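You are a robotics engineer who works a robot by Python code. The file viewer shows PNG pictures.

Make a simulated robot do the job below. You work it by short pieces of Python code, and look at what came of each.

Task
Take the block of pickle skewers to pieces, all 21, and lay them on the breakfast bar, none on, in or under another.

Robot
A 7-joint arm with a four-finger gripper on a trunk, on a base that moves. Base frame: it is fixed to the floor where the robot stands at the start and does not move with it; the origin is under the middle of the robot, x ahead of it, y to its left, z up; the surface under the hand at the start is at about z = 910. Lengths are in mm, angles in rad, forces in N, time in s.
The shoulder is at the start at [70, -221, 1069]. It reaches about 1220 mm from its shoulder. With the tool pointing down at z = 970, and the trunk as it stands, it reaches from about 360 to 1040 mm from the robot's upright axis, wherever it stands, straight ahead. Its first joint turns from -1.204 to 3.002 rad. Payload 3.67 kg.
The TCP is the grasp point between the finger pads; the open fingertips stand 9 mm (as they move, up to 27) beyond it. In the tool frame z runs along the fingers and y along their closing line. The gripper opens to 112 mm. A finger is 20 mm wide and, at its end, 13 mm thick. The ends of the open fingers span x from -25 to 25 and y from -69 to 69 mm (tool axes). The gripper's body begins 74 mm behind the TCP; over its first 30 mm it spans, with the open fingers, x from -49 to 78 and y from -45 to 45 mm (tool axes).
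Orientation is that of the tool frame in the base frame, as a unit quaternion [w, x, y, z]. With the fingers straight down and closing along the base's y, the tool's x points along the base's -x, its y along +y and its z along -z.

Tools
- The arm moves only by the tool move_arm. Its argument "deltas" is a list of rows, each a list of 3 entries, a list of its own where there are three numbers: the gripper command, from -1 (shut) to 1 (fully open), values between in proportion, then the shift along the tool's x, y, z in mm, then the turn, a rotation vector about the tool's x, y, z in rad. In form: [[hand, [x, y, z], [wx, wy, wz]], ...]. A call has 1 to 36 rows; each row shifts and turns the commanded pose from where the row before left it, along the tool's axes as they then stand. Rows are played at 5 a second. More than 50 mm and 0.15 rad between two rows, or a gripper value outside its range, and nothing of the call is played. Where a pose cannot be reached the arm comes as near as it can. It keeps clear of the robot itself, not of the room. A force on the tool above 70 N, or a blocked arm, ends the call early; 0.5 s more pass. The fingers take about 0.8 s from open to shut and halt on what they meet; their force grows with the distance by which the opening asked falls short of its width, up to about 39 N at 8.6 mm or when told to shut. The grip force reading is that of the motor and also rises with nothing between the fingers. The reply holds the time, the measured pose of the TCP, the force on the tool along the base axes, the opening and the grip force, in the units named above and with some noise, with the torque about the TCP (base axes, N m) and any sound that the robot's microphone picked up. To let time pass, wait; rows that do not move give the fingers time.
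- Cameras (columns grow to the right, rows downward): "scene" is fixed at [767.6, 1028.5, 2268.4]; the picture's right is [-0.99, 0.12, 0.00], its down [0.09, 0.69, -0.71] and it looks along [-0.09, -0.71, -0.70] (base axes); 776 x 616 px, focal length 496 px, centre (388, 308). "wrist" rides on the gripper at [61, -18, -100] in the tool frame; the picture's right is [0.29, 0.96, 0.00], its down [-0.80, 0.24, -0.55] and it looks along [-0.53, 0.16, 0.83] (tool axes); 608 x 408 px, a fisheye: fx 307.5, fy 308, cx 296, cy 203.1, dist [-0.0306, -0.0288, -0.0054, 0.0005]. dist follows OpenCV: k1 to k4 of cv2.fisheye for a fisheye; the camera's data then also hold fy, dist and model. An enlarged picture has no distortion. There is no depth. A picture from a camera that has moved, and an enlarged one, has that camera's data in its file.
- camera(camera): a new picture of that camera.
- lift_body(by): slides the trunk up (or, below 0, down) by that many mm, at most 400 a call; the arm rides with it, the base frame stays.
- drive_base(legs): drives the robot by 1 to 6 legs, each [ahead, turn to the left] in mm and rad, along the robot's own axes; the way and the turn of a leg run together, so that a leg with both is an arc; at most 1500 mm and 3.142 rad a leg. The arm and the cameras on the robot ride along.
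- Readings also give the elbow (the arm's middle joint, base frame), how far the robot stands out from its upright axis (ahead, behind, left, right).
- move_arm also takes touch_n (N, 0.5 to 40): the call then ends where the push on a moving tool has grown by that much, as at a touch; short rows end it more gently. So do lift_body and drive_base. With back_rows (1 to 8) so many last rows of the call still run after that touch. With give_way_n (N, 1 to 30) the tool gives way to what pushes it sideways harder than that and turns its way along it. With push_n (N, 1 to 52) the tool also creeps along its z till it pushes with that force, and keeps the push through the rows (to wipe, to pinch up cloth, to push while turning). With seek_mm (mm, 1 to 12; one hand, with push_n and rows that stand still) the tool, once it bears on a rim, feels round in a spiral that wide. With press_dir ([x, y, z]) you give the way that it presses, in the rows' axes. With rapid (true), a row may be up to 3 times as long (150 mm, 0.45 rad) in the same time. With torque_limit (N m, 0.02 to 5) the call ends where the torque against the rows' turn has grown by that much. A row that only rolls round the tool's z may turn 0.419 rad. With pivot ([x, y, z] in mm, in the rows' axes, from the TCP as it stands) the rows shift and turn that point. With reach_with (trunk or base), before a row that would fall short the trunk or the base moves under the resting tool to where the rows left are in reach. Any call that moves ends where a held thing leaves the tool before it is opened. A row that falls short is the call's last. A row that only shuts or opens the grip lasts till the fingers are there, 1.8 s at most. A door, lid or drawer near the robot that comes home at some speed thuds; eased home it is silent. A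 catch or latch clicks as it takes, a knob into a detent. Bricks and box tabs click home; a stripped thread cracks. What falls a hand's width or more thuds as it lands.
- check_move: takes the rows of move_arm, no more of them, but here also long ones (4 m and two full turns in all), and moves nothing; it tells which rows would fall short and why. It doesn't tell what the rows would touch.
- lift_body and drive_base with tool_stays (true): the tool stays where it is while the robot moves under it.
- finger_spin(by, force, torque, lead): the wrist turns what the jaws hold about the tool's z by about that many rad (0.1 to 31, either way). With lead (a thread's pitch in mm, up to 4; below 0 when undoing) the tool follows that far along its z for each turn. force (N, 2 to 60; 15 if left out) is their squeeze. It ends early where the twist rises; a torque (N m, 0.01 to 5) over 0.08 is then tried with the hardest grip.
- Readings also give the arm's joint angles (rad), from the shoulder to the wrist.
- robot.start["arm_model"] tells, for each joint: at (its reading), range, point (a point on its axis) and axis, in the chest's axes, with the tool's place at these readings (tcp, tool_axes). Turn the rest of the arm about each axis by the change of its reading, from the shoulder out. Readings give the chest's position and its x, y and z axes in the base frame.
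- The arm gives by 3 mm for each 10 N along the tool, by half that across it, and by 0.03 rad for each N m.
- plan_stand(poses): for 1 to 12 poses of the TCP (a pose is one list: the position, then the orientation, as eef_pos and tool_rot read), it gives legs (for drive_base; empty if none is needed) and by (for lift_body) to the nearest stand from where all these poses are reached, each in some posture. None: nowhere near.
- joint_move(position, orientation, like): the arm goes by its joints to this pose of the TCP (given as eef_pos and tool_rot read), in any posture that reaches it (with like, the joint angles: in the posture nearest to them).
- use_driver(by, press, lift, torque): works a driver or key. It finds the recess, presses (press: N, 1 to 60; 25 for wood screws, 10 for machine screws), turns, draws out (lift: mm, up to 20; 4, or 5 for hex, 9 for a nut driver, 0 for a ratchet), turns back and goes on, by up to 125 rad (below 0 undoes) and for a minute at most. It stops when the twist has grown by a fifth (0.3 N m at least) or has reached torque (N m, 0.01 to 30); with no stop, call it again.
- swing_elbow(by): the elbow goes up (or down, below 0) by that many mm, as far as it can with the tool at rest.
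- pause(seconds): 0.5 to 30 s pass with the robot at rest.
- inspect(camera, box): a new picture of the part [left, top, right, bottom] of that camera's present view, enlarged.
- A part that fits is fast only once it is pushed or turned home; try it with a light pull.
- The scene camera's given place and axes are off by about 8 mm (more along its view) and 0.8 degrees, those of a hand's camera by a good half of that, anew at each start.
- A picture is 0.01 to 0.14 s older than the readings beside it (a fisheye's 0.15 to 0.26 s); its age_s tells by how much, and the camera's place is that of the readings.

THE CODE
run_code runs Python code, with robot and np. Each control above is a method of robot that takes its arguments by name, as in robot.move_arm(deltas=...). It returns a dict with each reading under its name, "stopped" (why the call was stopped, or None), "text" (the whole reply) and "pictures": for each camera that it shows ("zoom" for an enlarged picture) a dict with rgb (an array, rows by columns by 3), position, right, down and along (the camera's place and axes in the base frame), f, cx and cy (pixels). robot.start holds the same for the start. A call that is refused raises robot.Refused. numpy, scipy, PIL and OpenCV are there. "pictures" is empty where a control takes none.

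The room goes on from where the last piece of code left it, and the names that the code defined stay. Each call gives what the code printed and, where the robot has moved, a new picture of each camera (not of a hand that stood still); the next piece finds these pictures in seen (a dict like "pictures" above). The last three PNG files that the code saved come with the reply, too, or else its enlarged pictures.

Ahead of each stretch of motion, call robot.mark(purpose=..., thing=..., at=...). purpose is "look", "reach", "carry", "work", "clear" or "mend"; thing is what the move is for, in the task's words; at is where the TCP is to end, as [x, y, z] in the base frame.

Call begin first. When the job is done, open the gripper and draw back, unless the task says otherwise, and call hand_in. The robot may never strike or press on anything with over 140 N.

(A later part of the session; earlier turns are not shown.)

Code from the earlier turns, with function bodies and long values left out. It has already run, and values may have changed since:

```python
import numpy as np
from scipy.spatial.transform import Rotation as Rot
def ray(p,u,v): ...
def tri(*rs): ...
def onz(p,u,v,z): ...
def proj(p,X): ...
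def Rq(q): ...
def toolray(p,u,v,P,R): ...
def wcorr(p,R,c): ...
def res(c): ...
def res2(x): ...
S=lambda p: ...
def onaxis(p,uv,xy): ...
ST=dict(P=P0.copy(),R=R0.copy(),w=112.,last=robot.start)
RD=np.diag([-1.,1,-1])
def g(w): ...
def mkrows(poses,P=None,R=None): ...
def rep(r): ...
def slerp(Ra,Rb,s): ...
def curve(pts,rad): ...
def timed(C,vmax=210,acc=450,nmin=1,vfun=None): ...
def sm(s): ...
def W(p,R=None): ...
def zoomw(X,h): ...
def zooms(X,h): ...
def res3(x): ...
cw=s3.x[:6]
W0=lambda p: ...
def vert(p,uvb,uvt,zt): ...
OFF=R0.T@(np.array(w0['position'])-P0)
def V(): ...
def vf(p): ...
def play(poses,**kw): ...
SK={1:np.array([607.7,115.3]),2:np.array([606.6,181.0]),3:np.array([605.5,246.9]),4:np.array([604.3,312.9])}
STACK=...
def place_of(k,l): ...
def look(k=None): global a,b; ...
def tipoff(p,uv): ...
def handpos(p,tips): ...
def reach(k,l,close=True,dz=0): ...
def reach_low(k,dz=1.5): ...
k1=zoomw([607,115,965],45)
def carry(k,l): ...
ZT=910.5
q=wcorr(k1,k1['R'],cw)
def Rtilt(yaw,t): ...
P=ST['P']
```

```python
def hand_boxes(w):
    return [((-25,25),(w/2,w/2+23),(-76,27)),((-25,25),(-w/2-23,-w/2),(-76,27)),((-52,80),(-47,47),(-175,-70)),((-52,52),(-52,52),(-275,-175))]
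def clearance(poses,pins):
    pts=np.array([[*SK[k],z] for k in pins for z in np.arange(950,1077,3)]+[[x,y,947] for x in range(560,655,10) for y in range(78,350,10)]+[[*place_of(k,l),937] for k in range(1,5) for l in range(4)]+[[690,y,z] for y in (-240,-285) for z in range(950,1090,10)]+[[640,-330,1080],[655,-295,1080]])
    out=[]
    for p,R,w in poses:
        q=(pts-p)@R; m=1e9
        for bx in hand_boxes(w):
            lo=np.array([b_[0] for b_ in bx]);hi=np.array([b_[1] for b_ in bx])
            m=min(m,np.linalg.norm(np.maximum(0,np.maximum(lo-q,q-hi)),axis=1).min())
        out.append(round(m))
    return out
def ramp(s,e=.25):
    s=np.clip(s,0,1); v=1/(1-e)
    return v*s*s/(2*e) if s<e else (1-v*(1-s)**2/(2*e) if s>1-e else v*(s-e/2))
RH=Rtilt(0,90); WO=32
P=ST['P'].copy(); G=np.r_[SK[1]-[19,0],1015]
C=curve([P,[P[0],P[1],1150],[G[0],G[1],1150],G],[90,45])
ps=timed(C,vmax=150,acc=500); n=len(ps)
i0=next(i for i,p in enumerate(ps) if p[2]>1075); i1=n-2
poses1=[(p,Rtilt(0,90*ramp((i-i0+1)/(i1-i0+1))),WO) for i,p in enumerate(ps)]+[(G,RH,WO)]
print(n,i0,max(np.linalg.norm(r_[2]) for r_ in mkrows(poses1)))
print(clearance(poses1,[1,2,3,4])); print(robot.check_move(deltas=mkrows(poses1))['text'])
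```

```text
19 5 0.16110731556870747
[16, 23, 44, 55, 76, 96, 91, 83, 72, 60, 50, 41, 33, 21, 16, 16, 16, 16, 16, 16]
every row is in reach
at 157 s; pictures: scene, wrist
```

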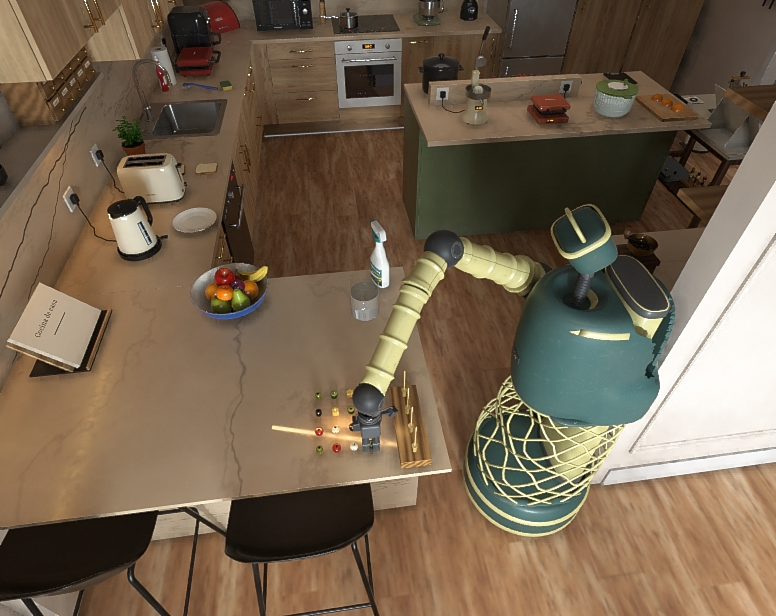

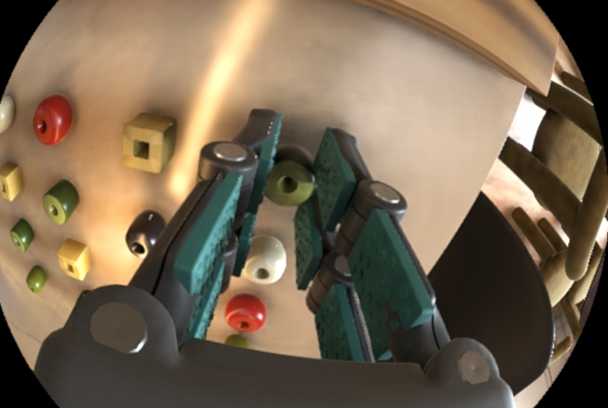

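```python
P=ST['P'].copy(); G=np.r_[SK[1]-[19,0],1015]; pre=G-[14,0,0]
C=curve([P,[P[0],P[1],1150],[pre[0],pre[1],1150],pre],[90,55])
ps=timed(C,vmax=140,acc=500); n=len(ps)
i0=next(i for i,p in enumerate(ps) if p[2]>1035); i1=n-2
poses1=[(p,Rtilt(0,90*ramp((i-i0+1)/(i1-i0+1))),WO) for i,p in enumerate(ps)]+[(pre,RH,WO)]
mx=max(np.linalg.norm(r_[2]) for r_ in mkrows(poses1)); cl=clearance(poses1,[1,2,3,4]); ck=robot.check_move(deltas=mkrows(poses1))['text']
print(n,i0,mx,cl,ck)
assert mx<.149 and min(cl)>=14 and ck.startswith('every')
robot.mark(purpose='clear',thing='gherkin slice',at=list(P))
play([(P,RD,WO)])
robot.mark(purpose='reach',thing='skewer 1',at=list(G))
r=play(poses1); print(r['text'],V(),ST['P'])
a=zoomw(np.r_[SK[1],1015],110); b=zooms([560,150,1000],50)
```

```text
20 4 0.13962634015954642 [16, 22, 44, 52, 69, 86, 94, 89, 78, 67, 56, 45, 39, 32, 22, 18, 17, 17, 17, 17, 17] every row is in reach
t 158.1 pos [727.1, 264.1, 942.4] rot [-0.001, 0.001, 1.0, -0.001] F [0.5, -0.5, -0.6] w 32.4 ff 0.1 stop None
t 162.8 pos [572.7, 114.6, 1013.4] rot [0.706, 0.0, 0.708, -0.001] F [-0.2, 0.3, 0.3] w 32.4 ff 0.1 stop None
time_s: 162.8
eef_pos: [572.7, 114.6, 1013.4]
tool_rot: [0.706, 0.0, 0.708, -0.001]
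contact_force: [-0.2, 0.3, 0.3]
wrist_torque: [0.0, 0.02, 0.03]
grip_width: 32.4
finger_force: 0.1
joint angles: [2.445, -0.192, 0.878, 2.377, -2.391, -1.749, 2.738]
elbow: [410.8, -93.4, 1444.3]
joints allow a turn about the tool's z of: [0.524, -0.175]
trunk travel left (down, up): [-518.0, 322.0]
robot x, y, heading: [4.3, 1.7, -0.001]
stands out: [601.0, 280.0, 300.0, 300.0]
chest position: [0.2, -0.3, 1070.1]
chest axes: [[1.0, 0.0, -0.0002], [0.0, 1.0, 0.0002], [0.0002, -0.0002, 1.0]] [ 570.44  114.55 1013.7 ] [ 574.7  115.3 1015. ]
at 163 s; pictures: scene, wrist, 222_zoom.png, 223_zoom.png
```

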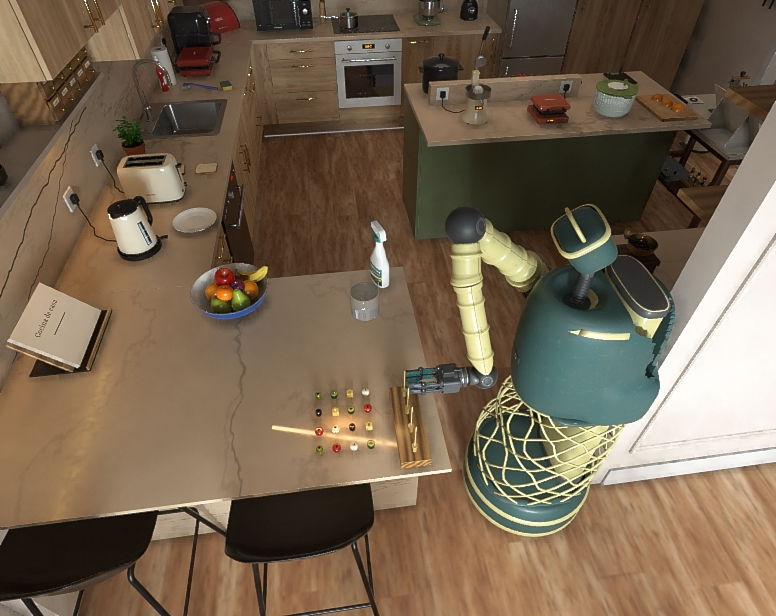

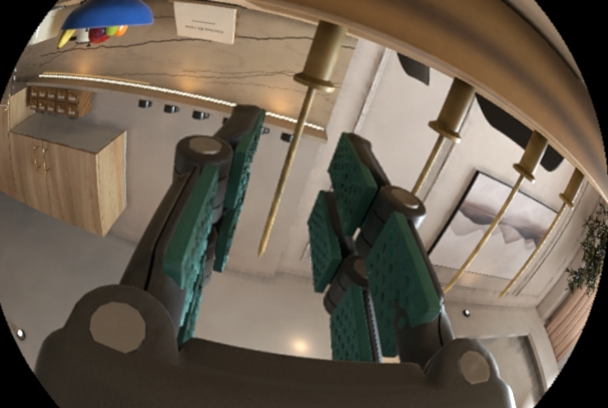

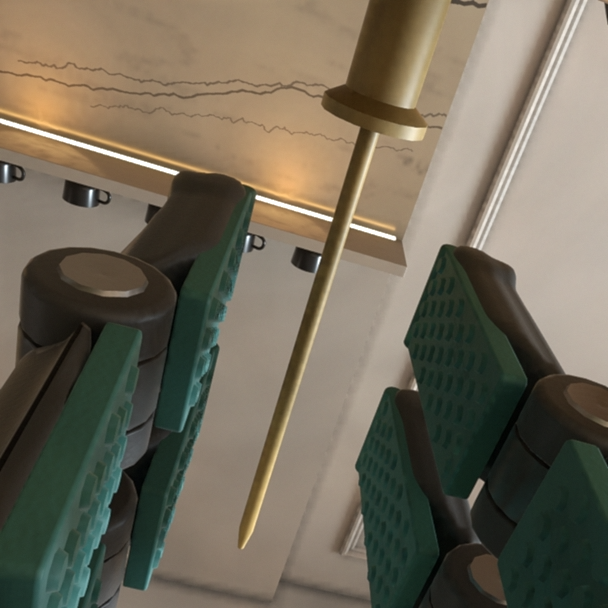

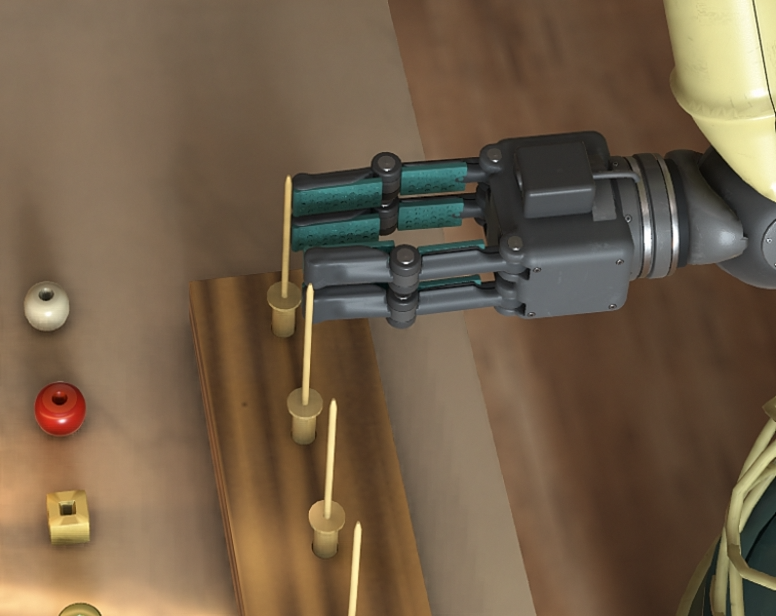

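```python
def pin_in_tool(p,uv,zt):
    R=p['R']; o,d=toolray(wcorr(p,R,cw),*uv,np.array(p['position'])-R@OFF,R); return o+d*(zt-o[2])/d[2]
for zt in (31,33,35): 
    A_,B_=pin_in_tool(a,(241,548),zt),pin_in_tool(a,(372,123),zt); print(zt,A_,B_,np.linalg.norm(A_-B_))
print('pads',pin_in_tool(a,(256,189),26.5),pin_in_tool(a,(444,243),26.5))
b=zooms([600,115,1020],16)
```

```text
31 [-57.77  -0.37  31.  ] [39.69 -0.57 31.  ] 97.45955673452444
33 [-59.69  -0.13  33.  ] [39.33 -0.33 33.  ] 99.02151534622378
35 [-61.61   0.11  35.  ] [38.98 -0.1  35.  ] 100.58347395792312
pads [ 25.42 -16.1   26.5 ] [25.54 16.82 26.5 ]
at 163 s; pictures: 225_zoom.png
```

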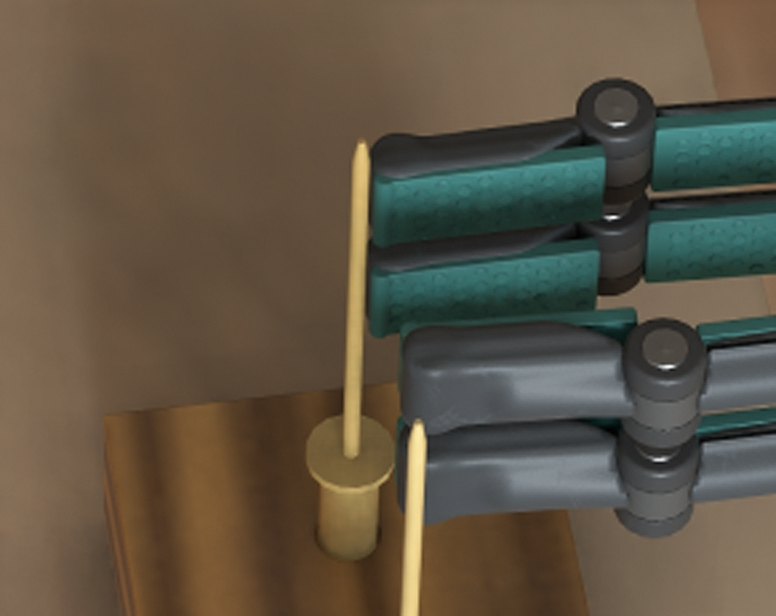

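```python
G=ST['P']+[13.7,-0.5,0]
poses=[(p,RH,WO) for p in timed(curve([ST['P'],G],0),vmax=60,nmin=3)]+[(G,RH,WO),(G,RH,0),(G,RH,0),(G,RH,0),(G,RH,0)]
r=play(poses); print(r['text'])
a=zoomw(np.r_[SK[1],1005],120); b=zooms([600,115,1010],16)
```

```text
t 165.3 pos [586.3, 113.9, 1013.4] rot [0.706, 0.0, 0.709, 0.0] F [0.7, 1.1, 0.4] w 3.3 ff 35.6 stop None
time_s: 165.3
eef_pos: [586.3, 113.9, 1013.4]
tool_rot: [0.706, 0.0, 0.709, 0.0]
contact_force: [0.7, 1.1, 0.4]
mean force: [0.07, 0.68, 0.2]
wrist_torque: [0.06, -0.02, 0.02]
grip_width: 3.3
finger_force: 35.6
joint angles: [2.443, -0.183, 0.857, 2.36, -2.412, -1.726, 2.73]
elbow: [417.0, -97.4, 1442.3]
joints allow a turn about the tool's z of: [0.698, -0.175]
trunk travel left (down, up): [-518.0, 322.0]
robot x, y, heading: [4.3, 1.7, -0.001]
stands out: [612.0, 280.0, 300.0, 300.0]
chest position: [0.2, -0.1, 1070.1]
chest axes: [[1.0, 0.0, -0.0001], [0.0, 1.0, 0.0], [0.0001, 0.0, 1.0]]
at 165 s; pictures: scene, wrist, 228_zoom.png, 229_zoom.png
```

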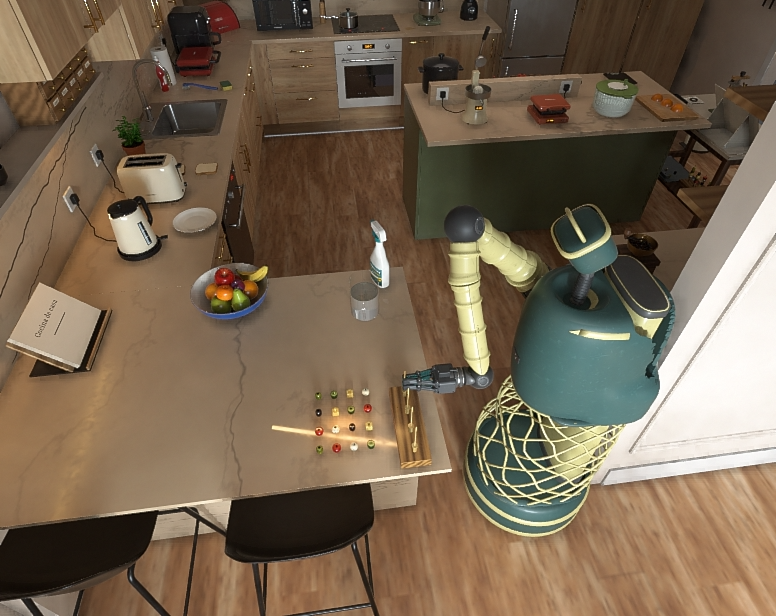

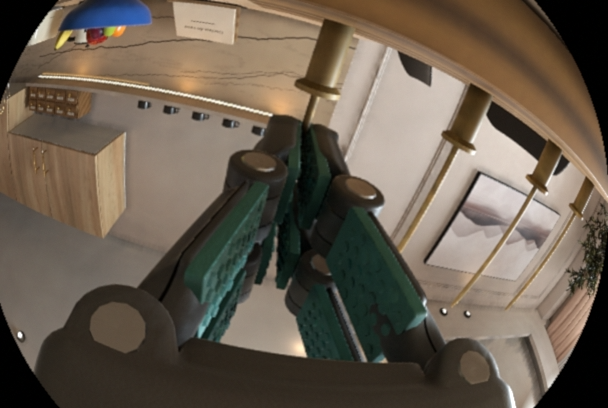

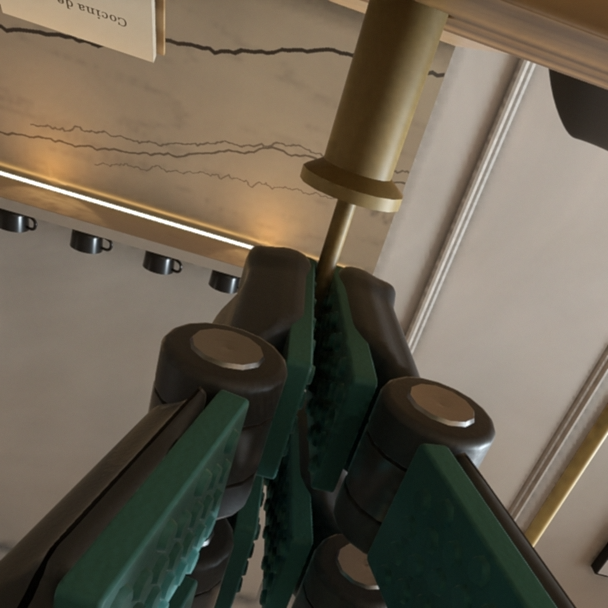

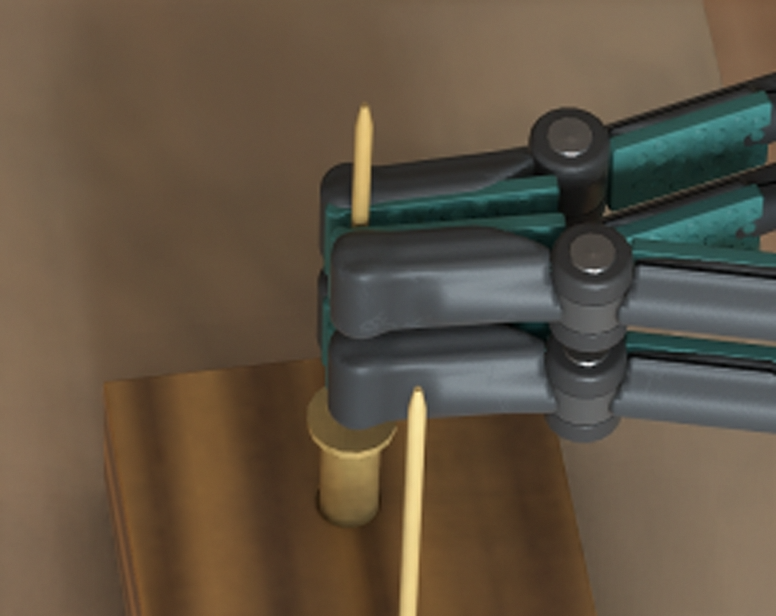

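```python
robot.mark(purpose='carry',thing='skewer 1',at=[760,-135,941])
P=ST['P'].copy()
r=play([(P+[0,0,5*j],RH,0) for j in range(1,10)],touch_n=5)
a=zoomw(np.r_[SK[1],1010],120); b=zooms([600,115,1000],22)
```

```text
t 167.5 pos [587.0, 112.1, 1058.1] rot [0.706, -0.001, 0.708, -0.002] F [0.7, 0.2, 0.5] w 3.3 ff 35.8 stop None
at 167 s; pictures: scene, wrist, 233_zoom.png, 234_zoom.png
```

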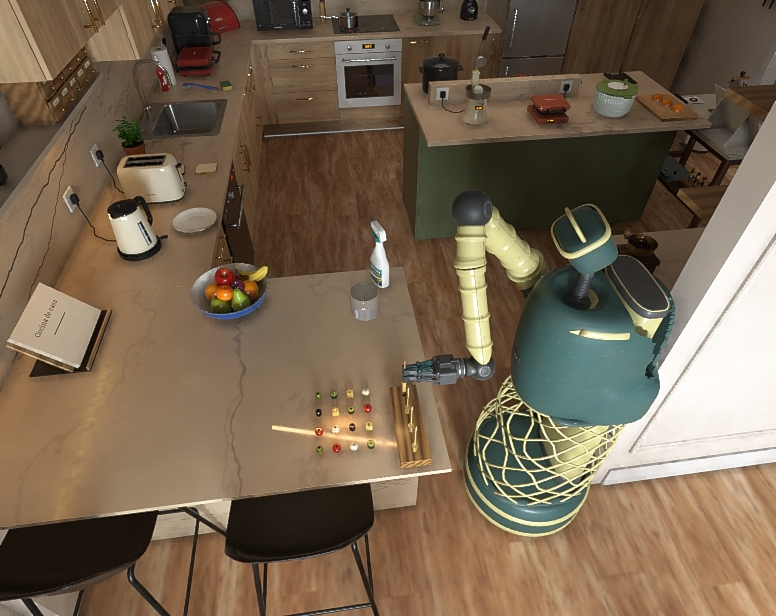

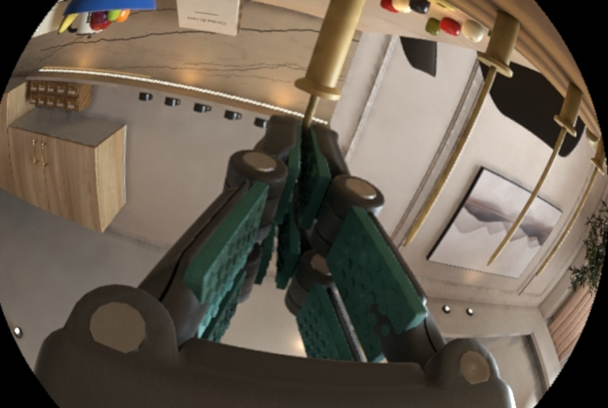

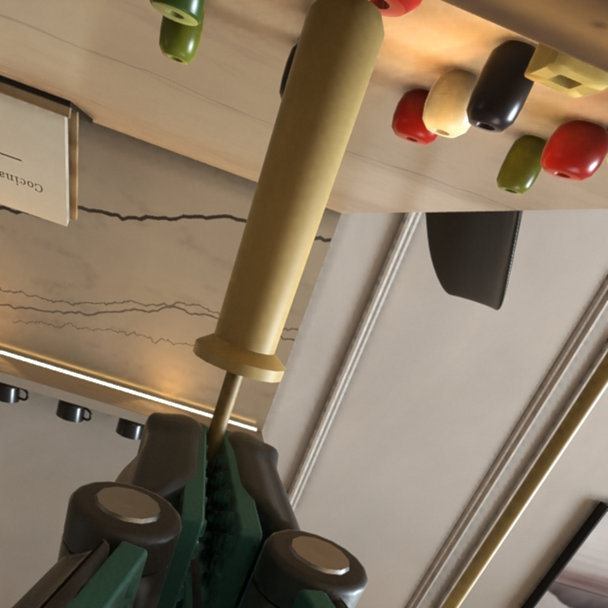

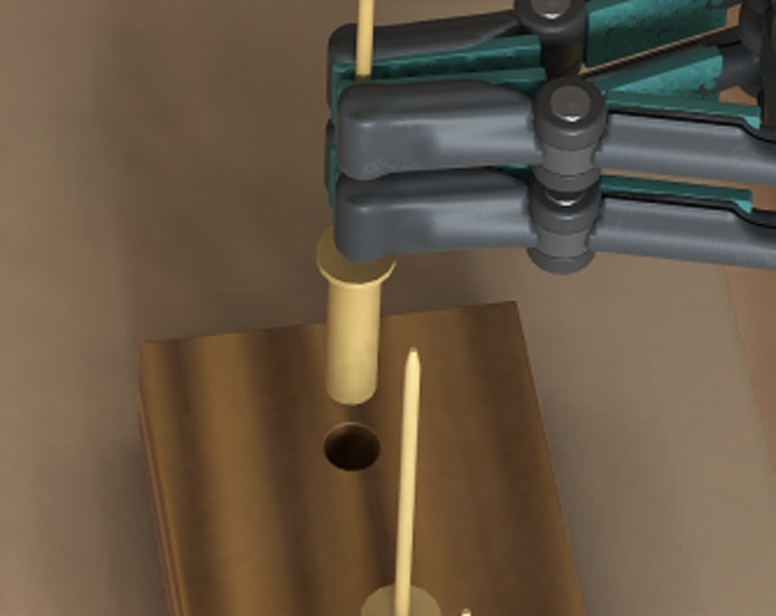

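```python
TL=3.; RL=Rtilt(0,TL)
LAY={1:-135,2:-87,3:-39,4:9}; LX=750
def skewer_low(poses):
    return [round(min((p+R@[x,0,20])[2] for x in (92,-62))) for p,R,w in poses]
def lay_plan(k):
    P=ST['P'].copy(); dst=np.array([LX,LAY[k],946.])
    C=curve([P,[P[0],P[1]-.35*(P[1]-dst[1]),1075],[dst[0],dst[1],1050],dst],[70,80])
    ps=timed(C,vmax=190,acc=500,nmin=18); n=len(ps)
    return [(p,Rtilt(0,90+(TL-90)*ramp((i+1)/(n-3))),0) for i,p in enumerate(ps)],dst
def lay(k):
    poses,dst=lay_plan(k)
    mx=max(np.linalg.norm(r_[2]) for r_ in mkrows(poses)); cl=clearance(poses,list(range(k+1,5))); ck=robot.check_move(deltas=mkrows(poses))['text']
    print(mx,cl,skewer_low(poses),ck)
    assert mx<.149 and min(cl)>=14 and ck.startswith('every')
    play(poses)
    r=play([(dst-[0,0,1.2*j],RL,0) for j in range(1,9)],touch_n=1.8)
    print(ST['P'])
lay(1)
a=zoomw(ST['P']+[-30,0,-20],120); b=zooms(ST['P']+[-20,0,-20],28)
```

```text
0.134972128820895 [48, 63, 74, 85, 94, 105, 115, 127, 142, 122, 101, 80, 66, 60, 58, 58, 58, 58] [969, 970, 973, 976, 978, 981, 984, 987, 992, 999, 1003, 1000, 988, 968, 948, 933, 924, 921] every row is in reach
t 171.5 pos [748.5, -136.1, 944.9] rot [0.028, -0.001, 1.0, 0.0] F [0.2, -0.2, 0.5] w 3.3 ff 35.1 stop None
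t 173.0 pos [747.8, -137.7, 940.6] rot [0.027, -0.001, 1.0, 0.0] F [0.0, -0.7, 1.5] w 3.3 ff 35.4 stop stopped in row 5: the force on the tool changed by as much as was asked; the commanded pose now lies on the row's line, as far along as the tool got
[ 750.   -135.    942.57]
at 173 s; pictures: scene, wrist, 241_zoom.png, 242_zoom.png
```

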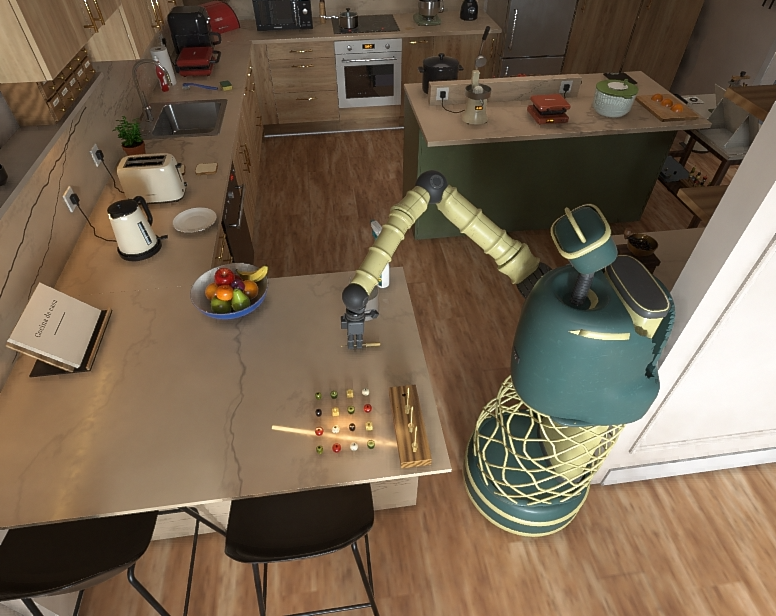

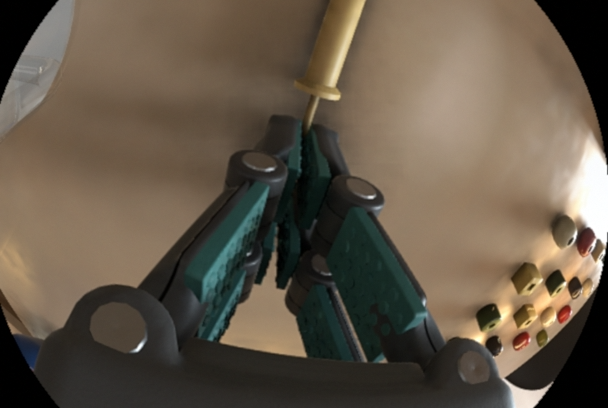

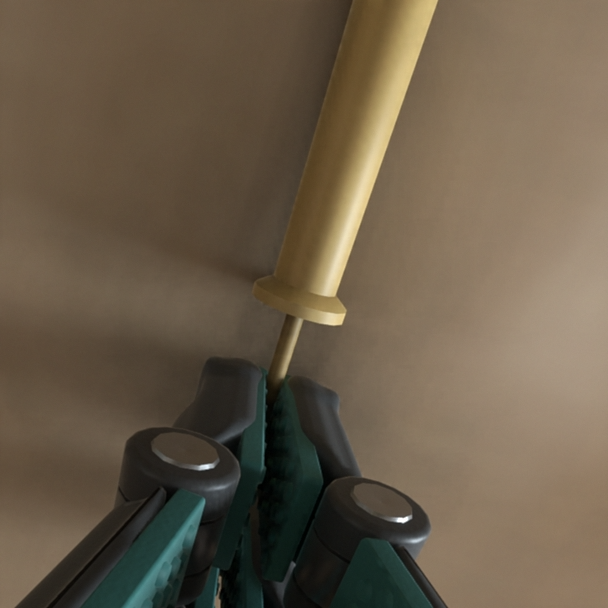

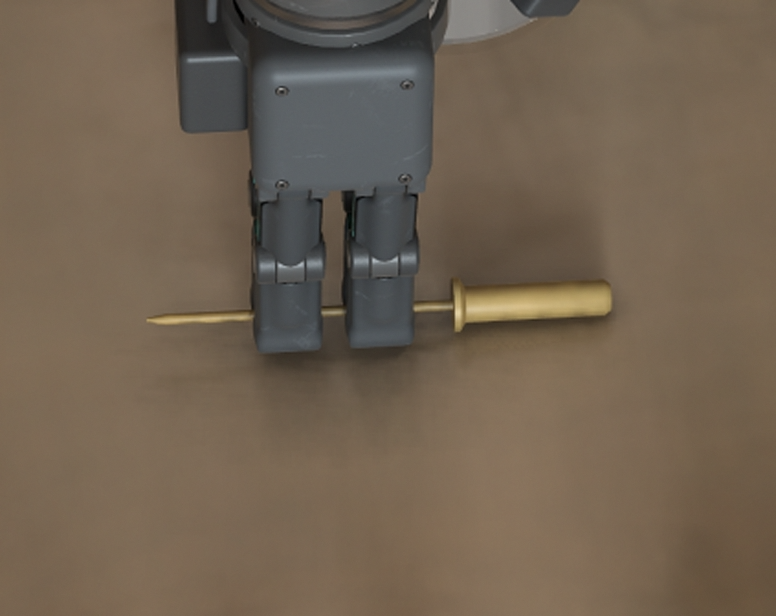

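```python
def reach_sk(k,dxy=(0,0)):
    P=ST['P'].copy(); G=np.r_[SK[k]+[-18.3,-0.2]+np.array(dxy),1015]
    C=curve([P,[P[0],P[1],1095],[G[0],G[1],1130],G],[120,38])
    ps=timed(C,vmax=190,acc=500,nmin=20,vfun=lambda p:110 if (p[0]<600 and p[2]<1100) else 190); n=len(ps)
    i0=next(i for i,p in enumerate(ps) if p[2]>1000); i1=n-4
    poses=[(p,Rtilt(0,TL+(90-TL)*ramp((i-i0+1)/(i1-i0+1))),16 if i<3 else WO) for i,p in enumerate(ps)]+[(G,RH,WO)]
    mx=max(np.linalg.norm(r_[2]) for r_ in mkrows(poses)); cl=clearance(poses,list(range(k,5))); ck=robot.check_move(deltas=mkrows(poses))['text']
    print(mx,cl,ck)
    assert mx<.149 and min(cl)>=14 and ck.startswith('every')
    robot.mark(purpose='clear',thing=f'skewer {k-1}',at=list(P))
    play([(P,RL,16),(P,RL,16)])
    robot.mark(purpose='reach',thing=f'skewer {k}',at=list(G))
    play(poses)
def look_sk(k):
    global a,b,c
    a=zoomw(np.r_[SK[k],1015],110); b=zooms([600,SK[k][1],1020],16); c=zooms([730,-50,915],45)
reach_sk(2); look_sk(2)
```

```text
0.13497212882089518 [58, 58, 62, 80, 103, 129, 152, 138, 123, 93, 60, 31, 23, 18, 15, 16, 16, 16, 16, 16, 16] every row is in reach
t 174.1 pos [747.7, -135.7, 940.6] rot [0.027, -0.001, 1.0, 0.0] F [-0.2, -0.4, 0.0] w 15.9 ff 0.0 stop None
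t 178.6 pos [587.0, 179.0, 1014.2] rot [0.707, 0.002, 0.708, -0.001] F [0.2, 1.2, -0.5] w 32.0 ff 0.0 stop None
at 179 s; pictures: scene, wrist, 248_zoom.png, 249_zoom.png, 250_zoom.png
```

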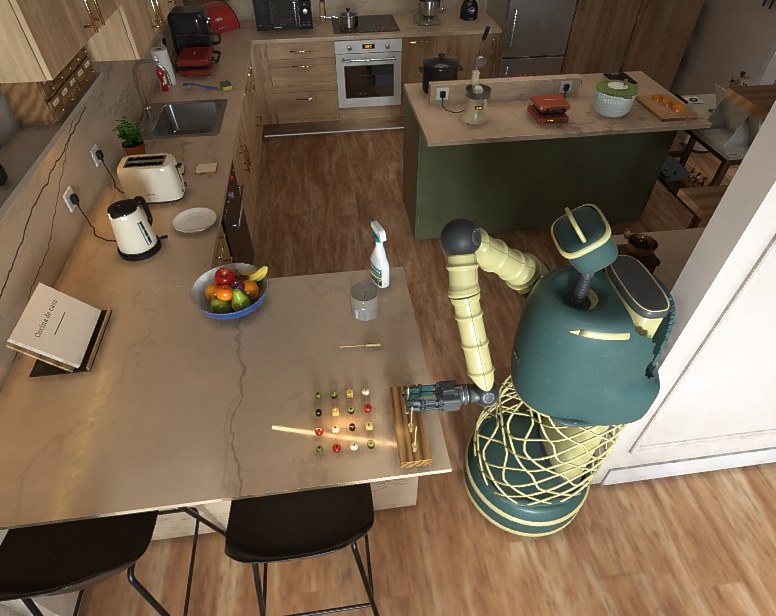

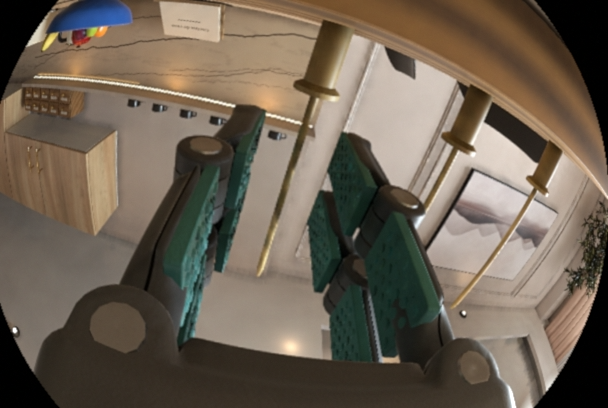

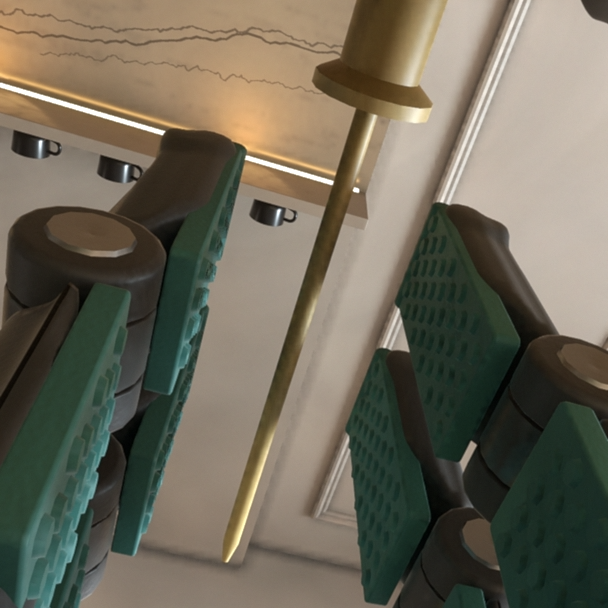

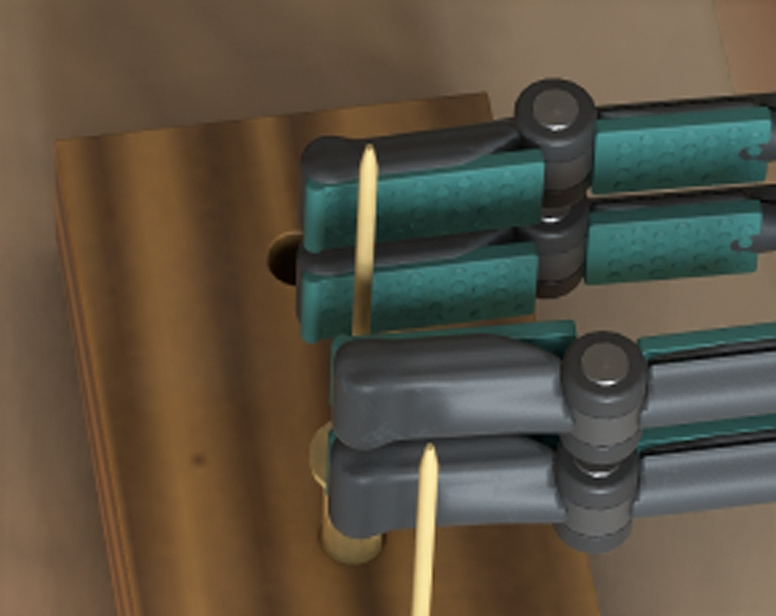

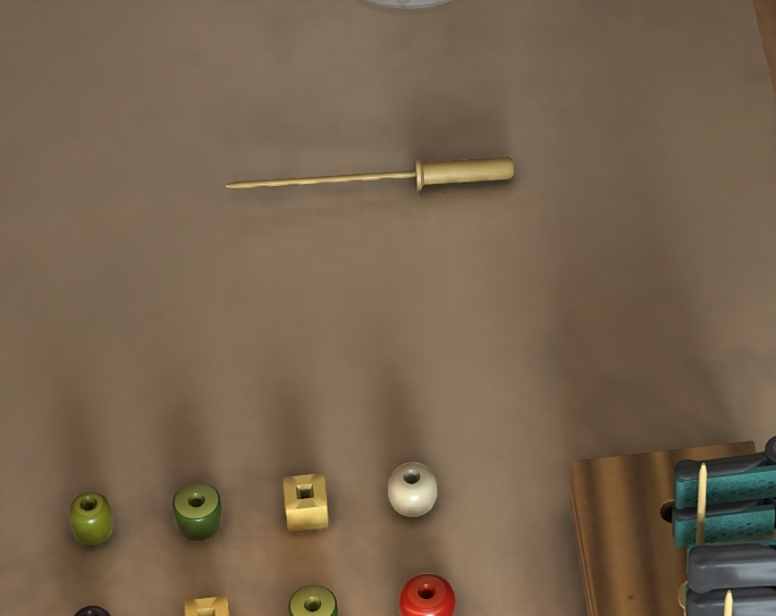

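```python
print(pin_in_tool(a,(227,561),19.8),pin_in_tool(a,(368,105),19.8))
def lay_plan(k):
    P=ST['P'].copy(); dst=np.array([LX,LAY[k],946.])
    C=curve([P,[P[0],P[1],1078],[P[0],P[1]-.35*(P[1]-dst[1]),1078],[dst[0],dst[1],1050],dst],[28,70,80])
    ps=timed(C,vmax=190,acc=500,nmin=20); n=len(ps)
    return [(p,Rtilt(0,90+(TL-90)*ramp((i-1)/(n-5))),0) for i,p in enumerate(ps)],dst
def pull(k):
    G=ST['P'].copy()
    r=play([(G,RH,0),(G,RH,0)])
    assert 2<r['grip_width']<5
    robot.mark(purpose='carry',thing=f'skewer {k}',at=[LX,LAY[k],942])
    r=play([(G+[0,0,5*j],RH,0) for j in range(1,7)],touch_n=5)
    assert not r['stopped']
pull(2); lay(2); assert ST['last']['stopped'] and ST['last']['grip_width']>2
reach_sk(3); look_sk(3)
```

```text
[-61.54   1.2   19.8 ] [38.34  0.24 19.8 ]
t 179.6 pos [587.6, 180.3, 1012.5] rot [0.707, 0.001, 0.708, -0.001] F [0.0, 0.7, 0.7] w 3.2 ff 35.1 stop None
t 181.3 pos [587.1, 179.8, 1043.4] rot [0.706, 0.001, 0.708, 0.0] F [0.8, 0.6, 0.4] w 3.2 ff 34.6 stop None
0.134972128820895 [43, 46, 56, 73, 82, 91, 94, 90, 89, 94, 105, 120, 130, 129, 114, 108, 106, 106, 106, 106] [958, 972, 983, 985, 984, 983, 982, 983, 985, 989, 993, 999, 1004, 1001, 989, 969, 949, 934, 924, 921] every row is in reach
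t 185.8 pos [748.7, -91.0, 944.2] rot [0.028, -0.001, 1.0, -0.001] F [-0.6, -0.2, 0.5] w 3.2 ff 35.0 stop None
t 187.5 pos [748.1, -89.2, 938.9] rot [0.027, 0.0, 1.0, 0.001] F [0.1, -0.1, 2.0] w 3.2 ff 35.5 stop stopped in row 6: the force on the tool changed by as much as was asked; the commanded pose now lies on the row's line, as far along as the tool got
[750.   -87.   941.09]
0.13497212882089518 [106, 106, 110, 127, 137, 138, 132, 129, 130, 101, 68, 37, 23, 19, 15, 16, 16, 16, 16, 16, 16] every row is in reach
t 188.2 pos [747.5, -89.8, 940.3] rot [0.027, 0.0, 1.0, 0.001] F [0.1, 0.0, 0.1] w 15.9 ff 0.2 stop None
t 193.0 pos [585.3, 245.6, 1013.8] rot [0.707, 0.0, 0.707, -0.001] F [-0.1, 0.3, 1.3] w 31.9 ff 0.1 stop None
at 193 s; pictures: scene, wrist, 262_zoom.png, 263_zoom.png, 264_zoom.png
```

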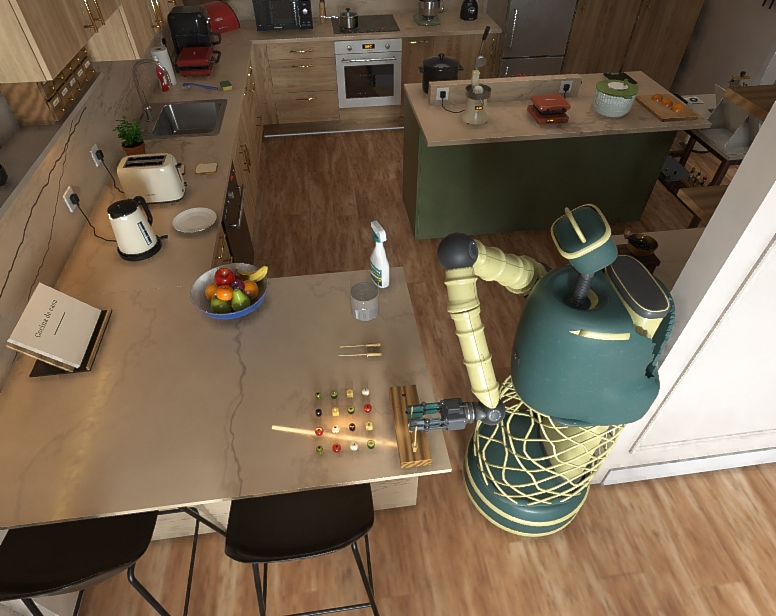

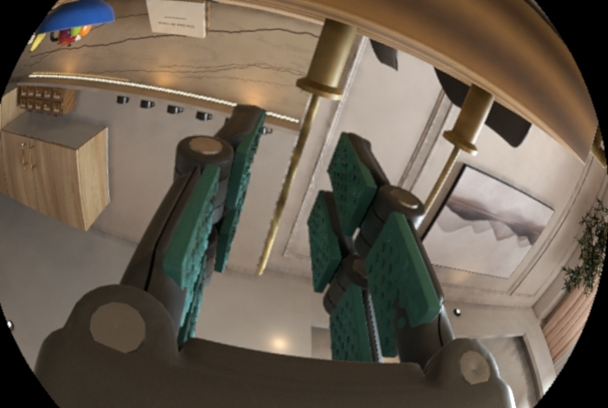

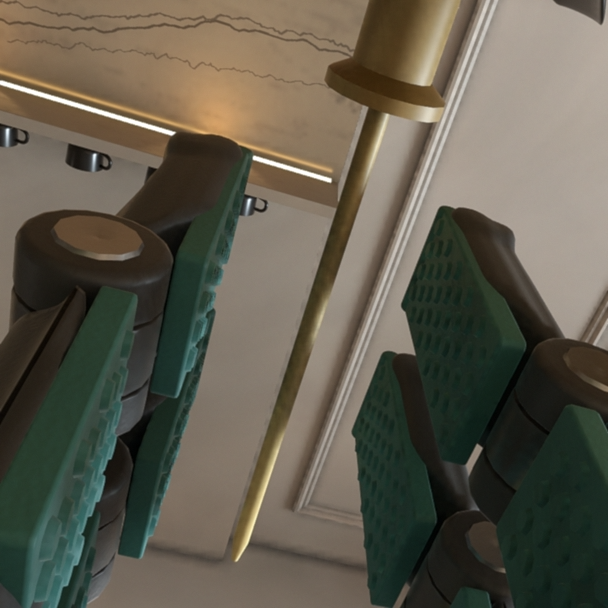

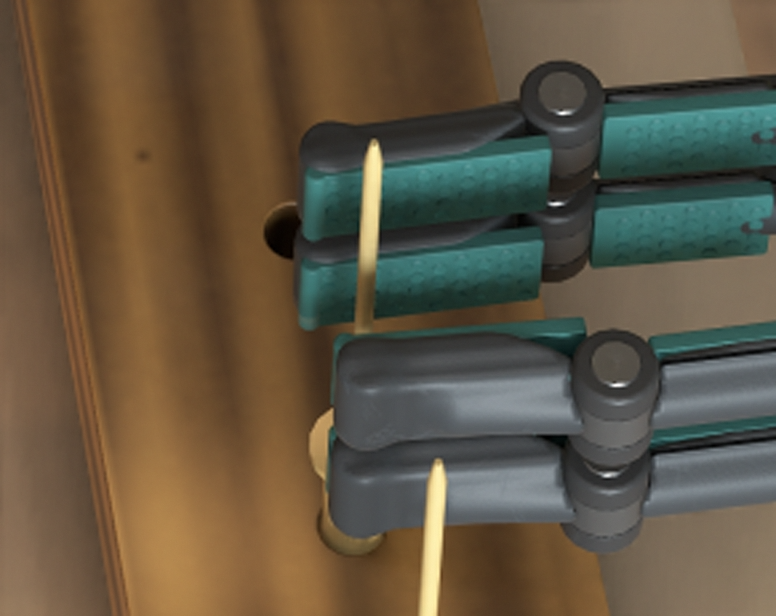

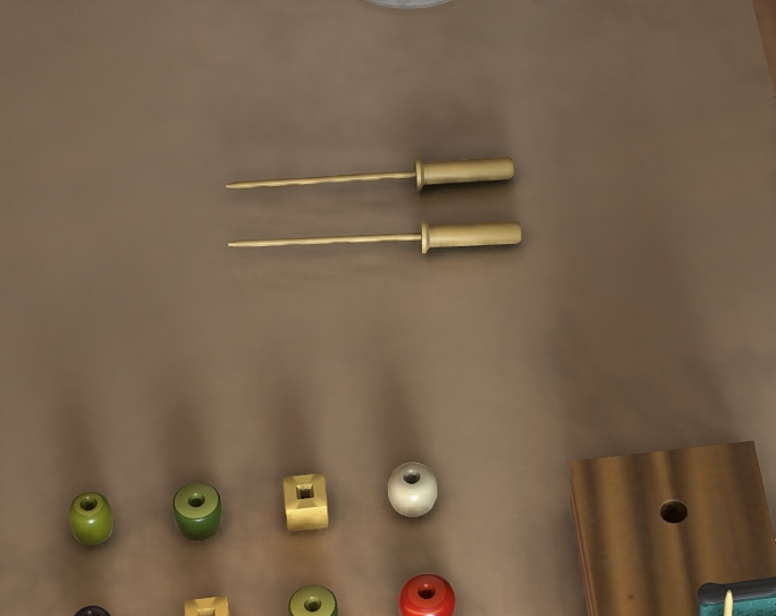

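```python
print(pin_in_tool(a,(236,560),19.8),pin_in_tool(a,(381,104),19.8))
LAY[3]=-40; LAY[4]=7
pull(3); lay(3); assert ST['last']['stopped'] and ST['last']['grip_width']>2
reach_sk(4,(0,0.7)); look_sk(4)
```

```text
[-60.98   1.28  19.8 ] [38.89  1.02 19.8 ]
t 194.0 pos [585.4, 245.6, 1013.5] rot [0.707, -0.001, 0.707, 0.001] F [0.0, 0.4, -1.0] w 3.4 ff 34.9 stop None
t 195.6 pos [585.9, 245.9, 1042.5] rot [0.706, -0.001, 0.708, 0.0] F [0.8, -0.3, -0.4] w 3.4 ff 35.2 stop None
0.134972128820895 [43, 46, 56, 74, 83, 92, 94, 90, 86, 82, 83, 90, 100, 99, 96, 91, 88, 87, 87, 87] [958, 973, 983, 985, 984, 983, 983, 983, 985, 989, 994, 1000, 1005, 1004, 992, 972, 951, 934, 924, 921] every row is in reach
t 199.9 pos [748.5, -42.9, 943.0] rot [0.027, 0.001, 1.0, 0.0] F [0.4, -0.1, 0.5] w 3.4 ff 34.9 stop None
t 201.6 pos [747.5, -42.8, 938.8] rot [0.027, 0.001, 1.0, 0.0] F [0.2, 1.1, 1.4] w 3.4 ff 34.6 stop stopped in row 6: the force on the tool changed by as much as was asked; the commanded pose now lies on the row's line, as far along as the tool got
[750.   -40.   941.07]
0.12653637076958904 [79, 80, 90, 99, 115, 127, 130, 129, 129, 125, 93, 60, 31, 23, 18, 16, 16, 16, 16, 16, 16, 16] every row is in reach
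t 202.3 pos [747.9, -41.8, 939.0] rot [0.027, 0.001, 1.0, 0.0] F [-0.4, 0.2, 0.6] w 15.9 ff 0.0 stop None
t 207.4 pos [585.6, 310.7, 1012.5] rot [0.708, 0.0, 0.706, 0.001] F [0.8, 0.5, 0.1] w 32.2 ff 0.1 stop None
at 207 s; pictures: scene, wrist, 276_zoom.png, 277_zoom.png, 278_zoom.png
```

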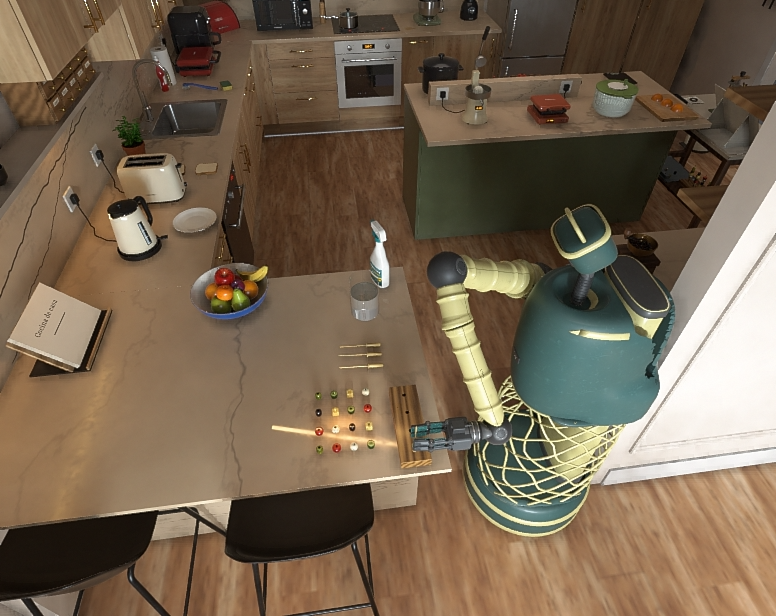

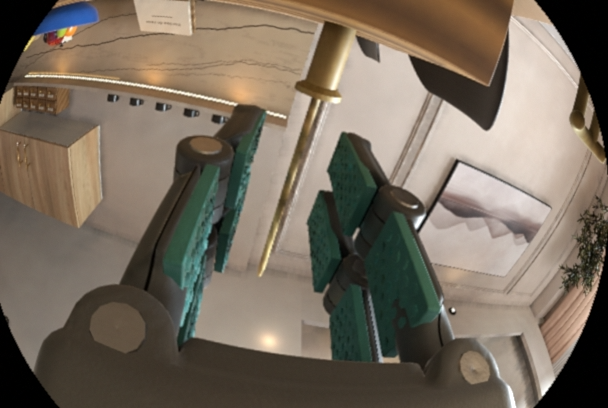

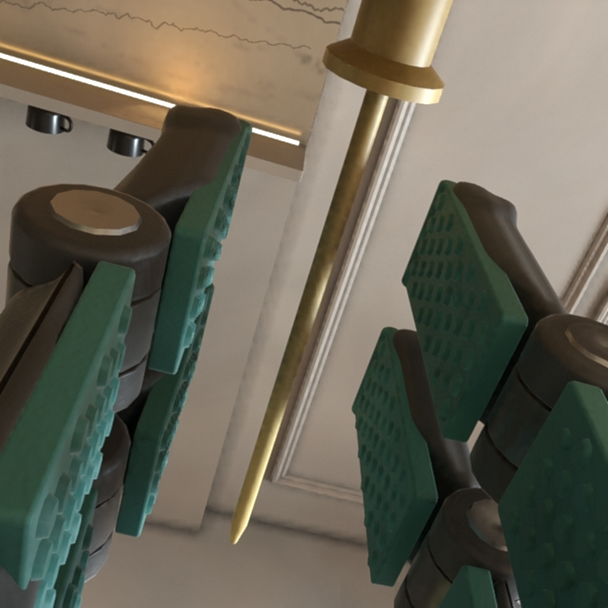

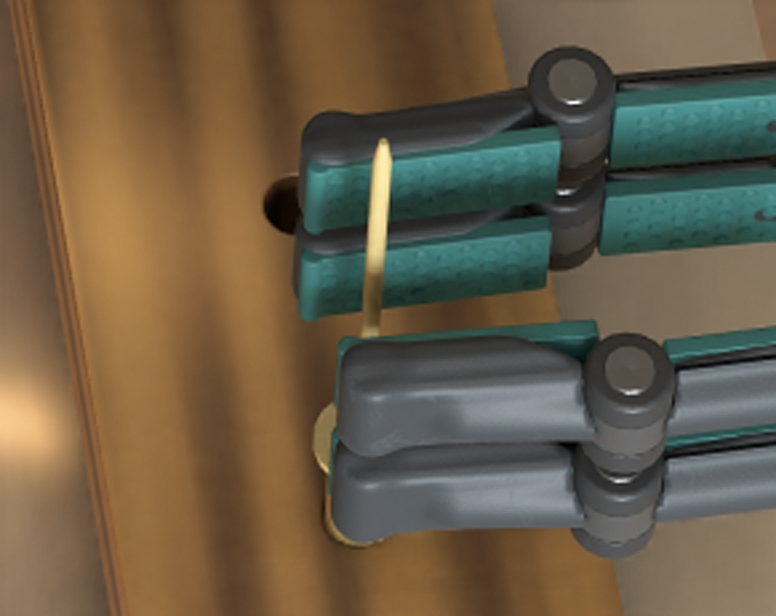

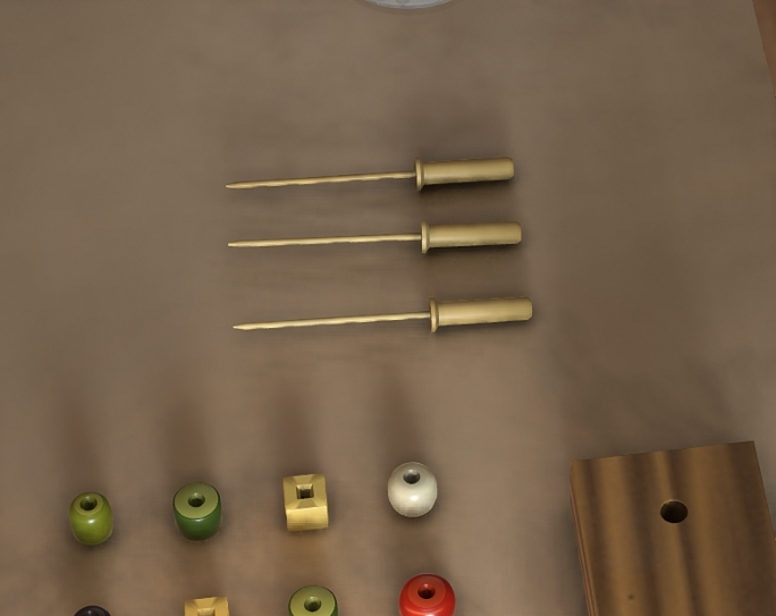

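```python
LAY[4]=9
pull(4); lay(4); assert ST['last']['stopped'] and ST['last']['grip_width']>2
P=ST['P'].copy(); E=np.array([640,-30,1230.])
robot.mark(purpose='clear',thing='skewer 4',at=list(E))
play([(P,RL,16),(P,RL,16)])
ps=timed(curve([P,P+[0,0,140],E],90),vmax=200,acc=500)
poses=[(p,RL,16+96*sm((p[2]-990)/170)) for p in ps]
play(poses)
f1=zooms([735,90,915],85); f2=zooms([735,-60,915],40); f3=zooms([660,-400,1000],60)
```

```text
t 208.1 pos [584.9, 312.6, 1012.4] rot [0.708, 0.0, 0.706, 0.002] F [-0.3, 0.3, 0.0] w 3.3 ff 34.5 stop None
t 209.7 pos [584.0, 311.6, 1043.1] rot [0.709, 0.001, 0.706, 0.002] F [0.1, -0.4, 0.2] w 3.3 ff 35.6 stop None
0.134972128820895 [50, 59, 68, 75, 84, 93, 94, 90, 86, 83, 82, 84, 88, 80, 66, 50, 40, 38, 38, 38] [959, 974, 984, 985, 984, 983, 983, 984, 986, 989, 994, 1000, 1006, 1006, 995, 974, 952, 935, 925, 921] every row is in reach
t 214.0 pos [749.0, 6.2, 943.7] rot [0.026, -0.001, 1.0, -0.001] F [0.8, -0.2, 0.1] w 3.3 ff 34.8 stop None
t 216.0 pos [747.2, 7.5, 938.2] rot [0.025, 0.0, 1.0, 0.001] F [-0.3, -0.2, 0.6] w 3.3 ff 35.0 stop stopped in row 7: the force on the tool changed by as much as was asked; the commanded pose now lies on the row's line, as far along as the tool got
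[750.     9.   940.06]
t 216.8 pos [747.6, 7.9, 938.2] rot [0.025, 0.0, 1.0, 0.001] F [-1.3, 0.7, 0.6] w 16.0 ff 0.0 stop None
t 219.5 pos [636.9, -33.1, 1227.5] rot [0.026, 0.0, 1.0, -0.002] F [-0.3, -0.3, -0.2] w 112.2 ff 0.1 stop None
at 219 s; pictures: scene, wrist, 288_zoom.png, 289_zoom.png, 290_zoom.png
```

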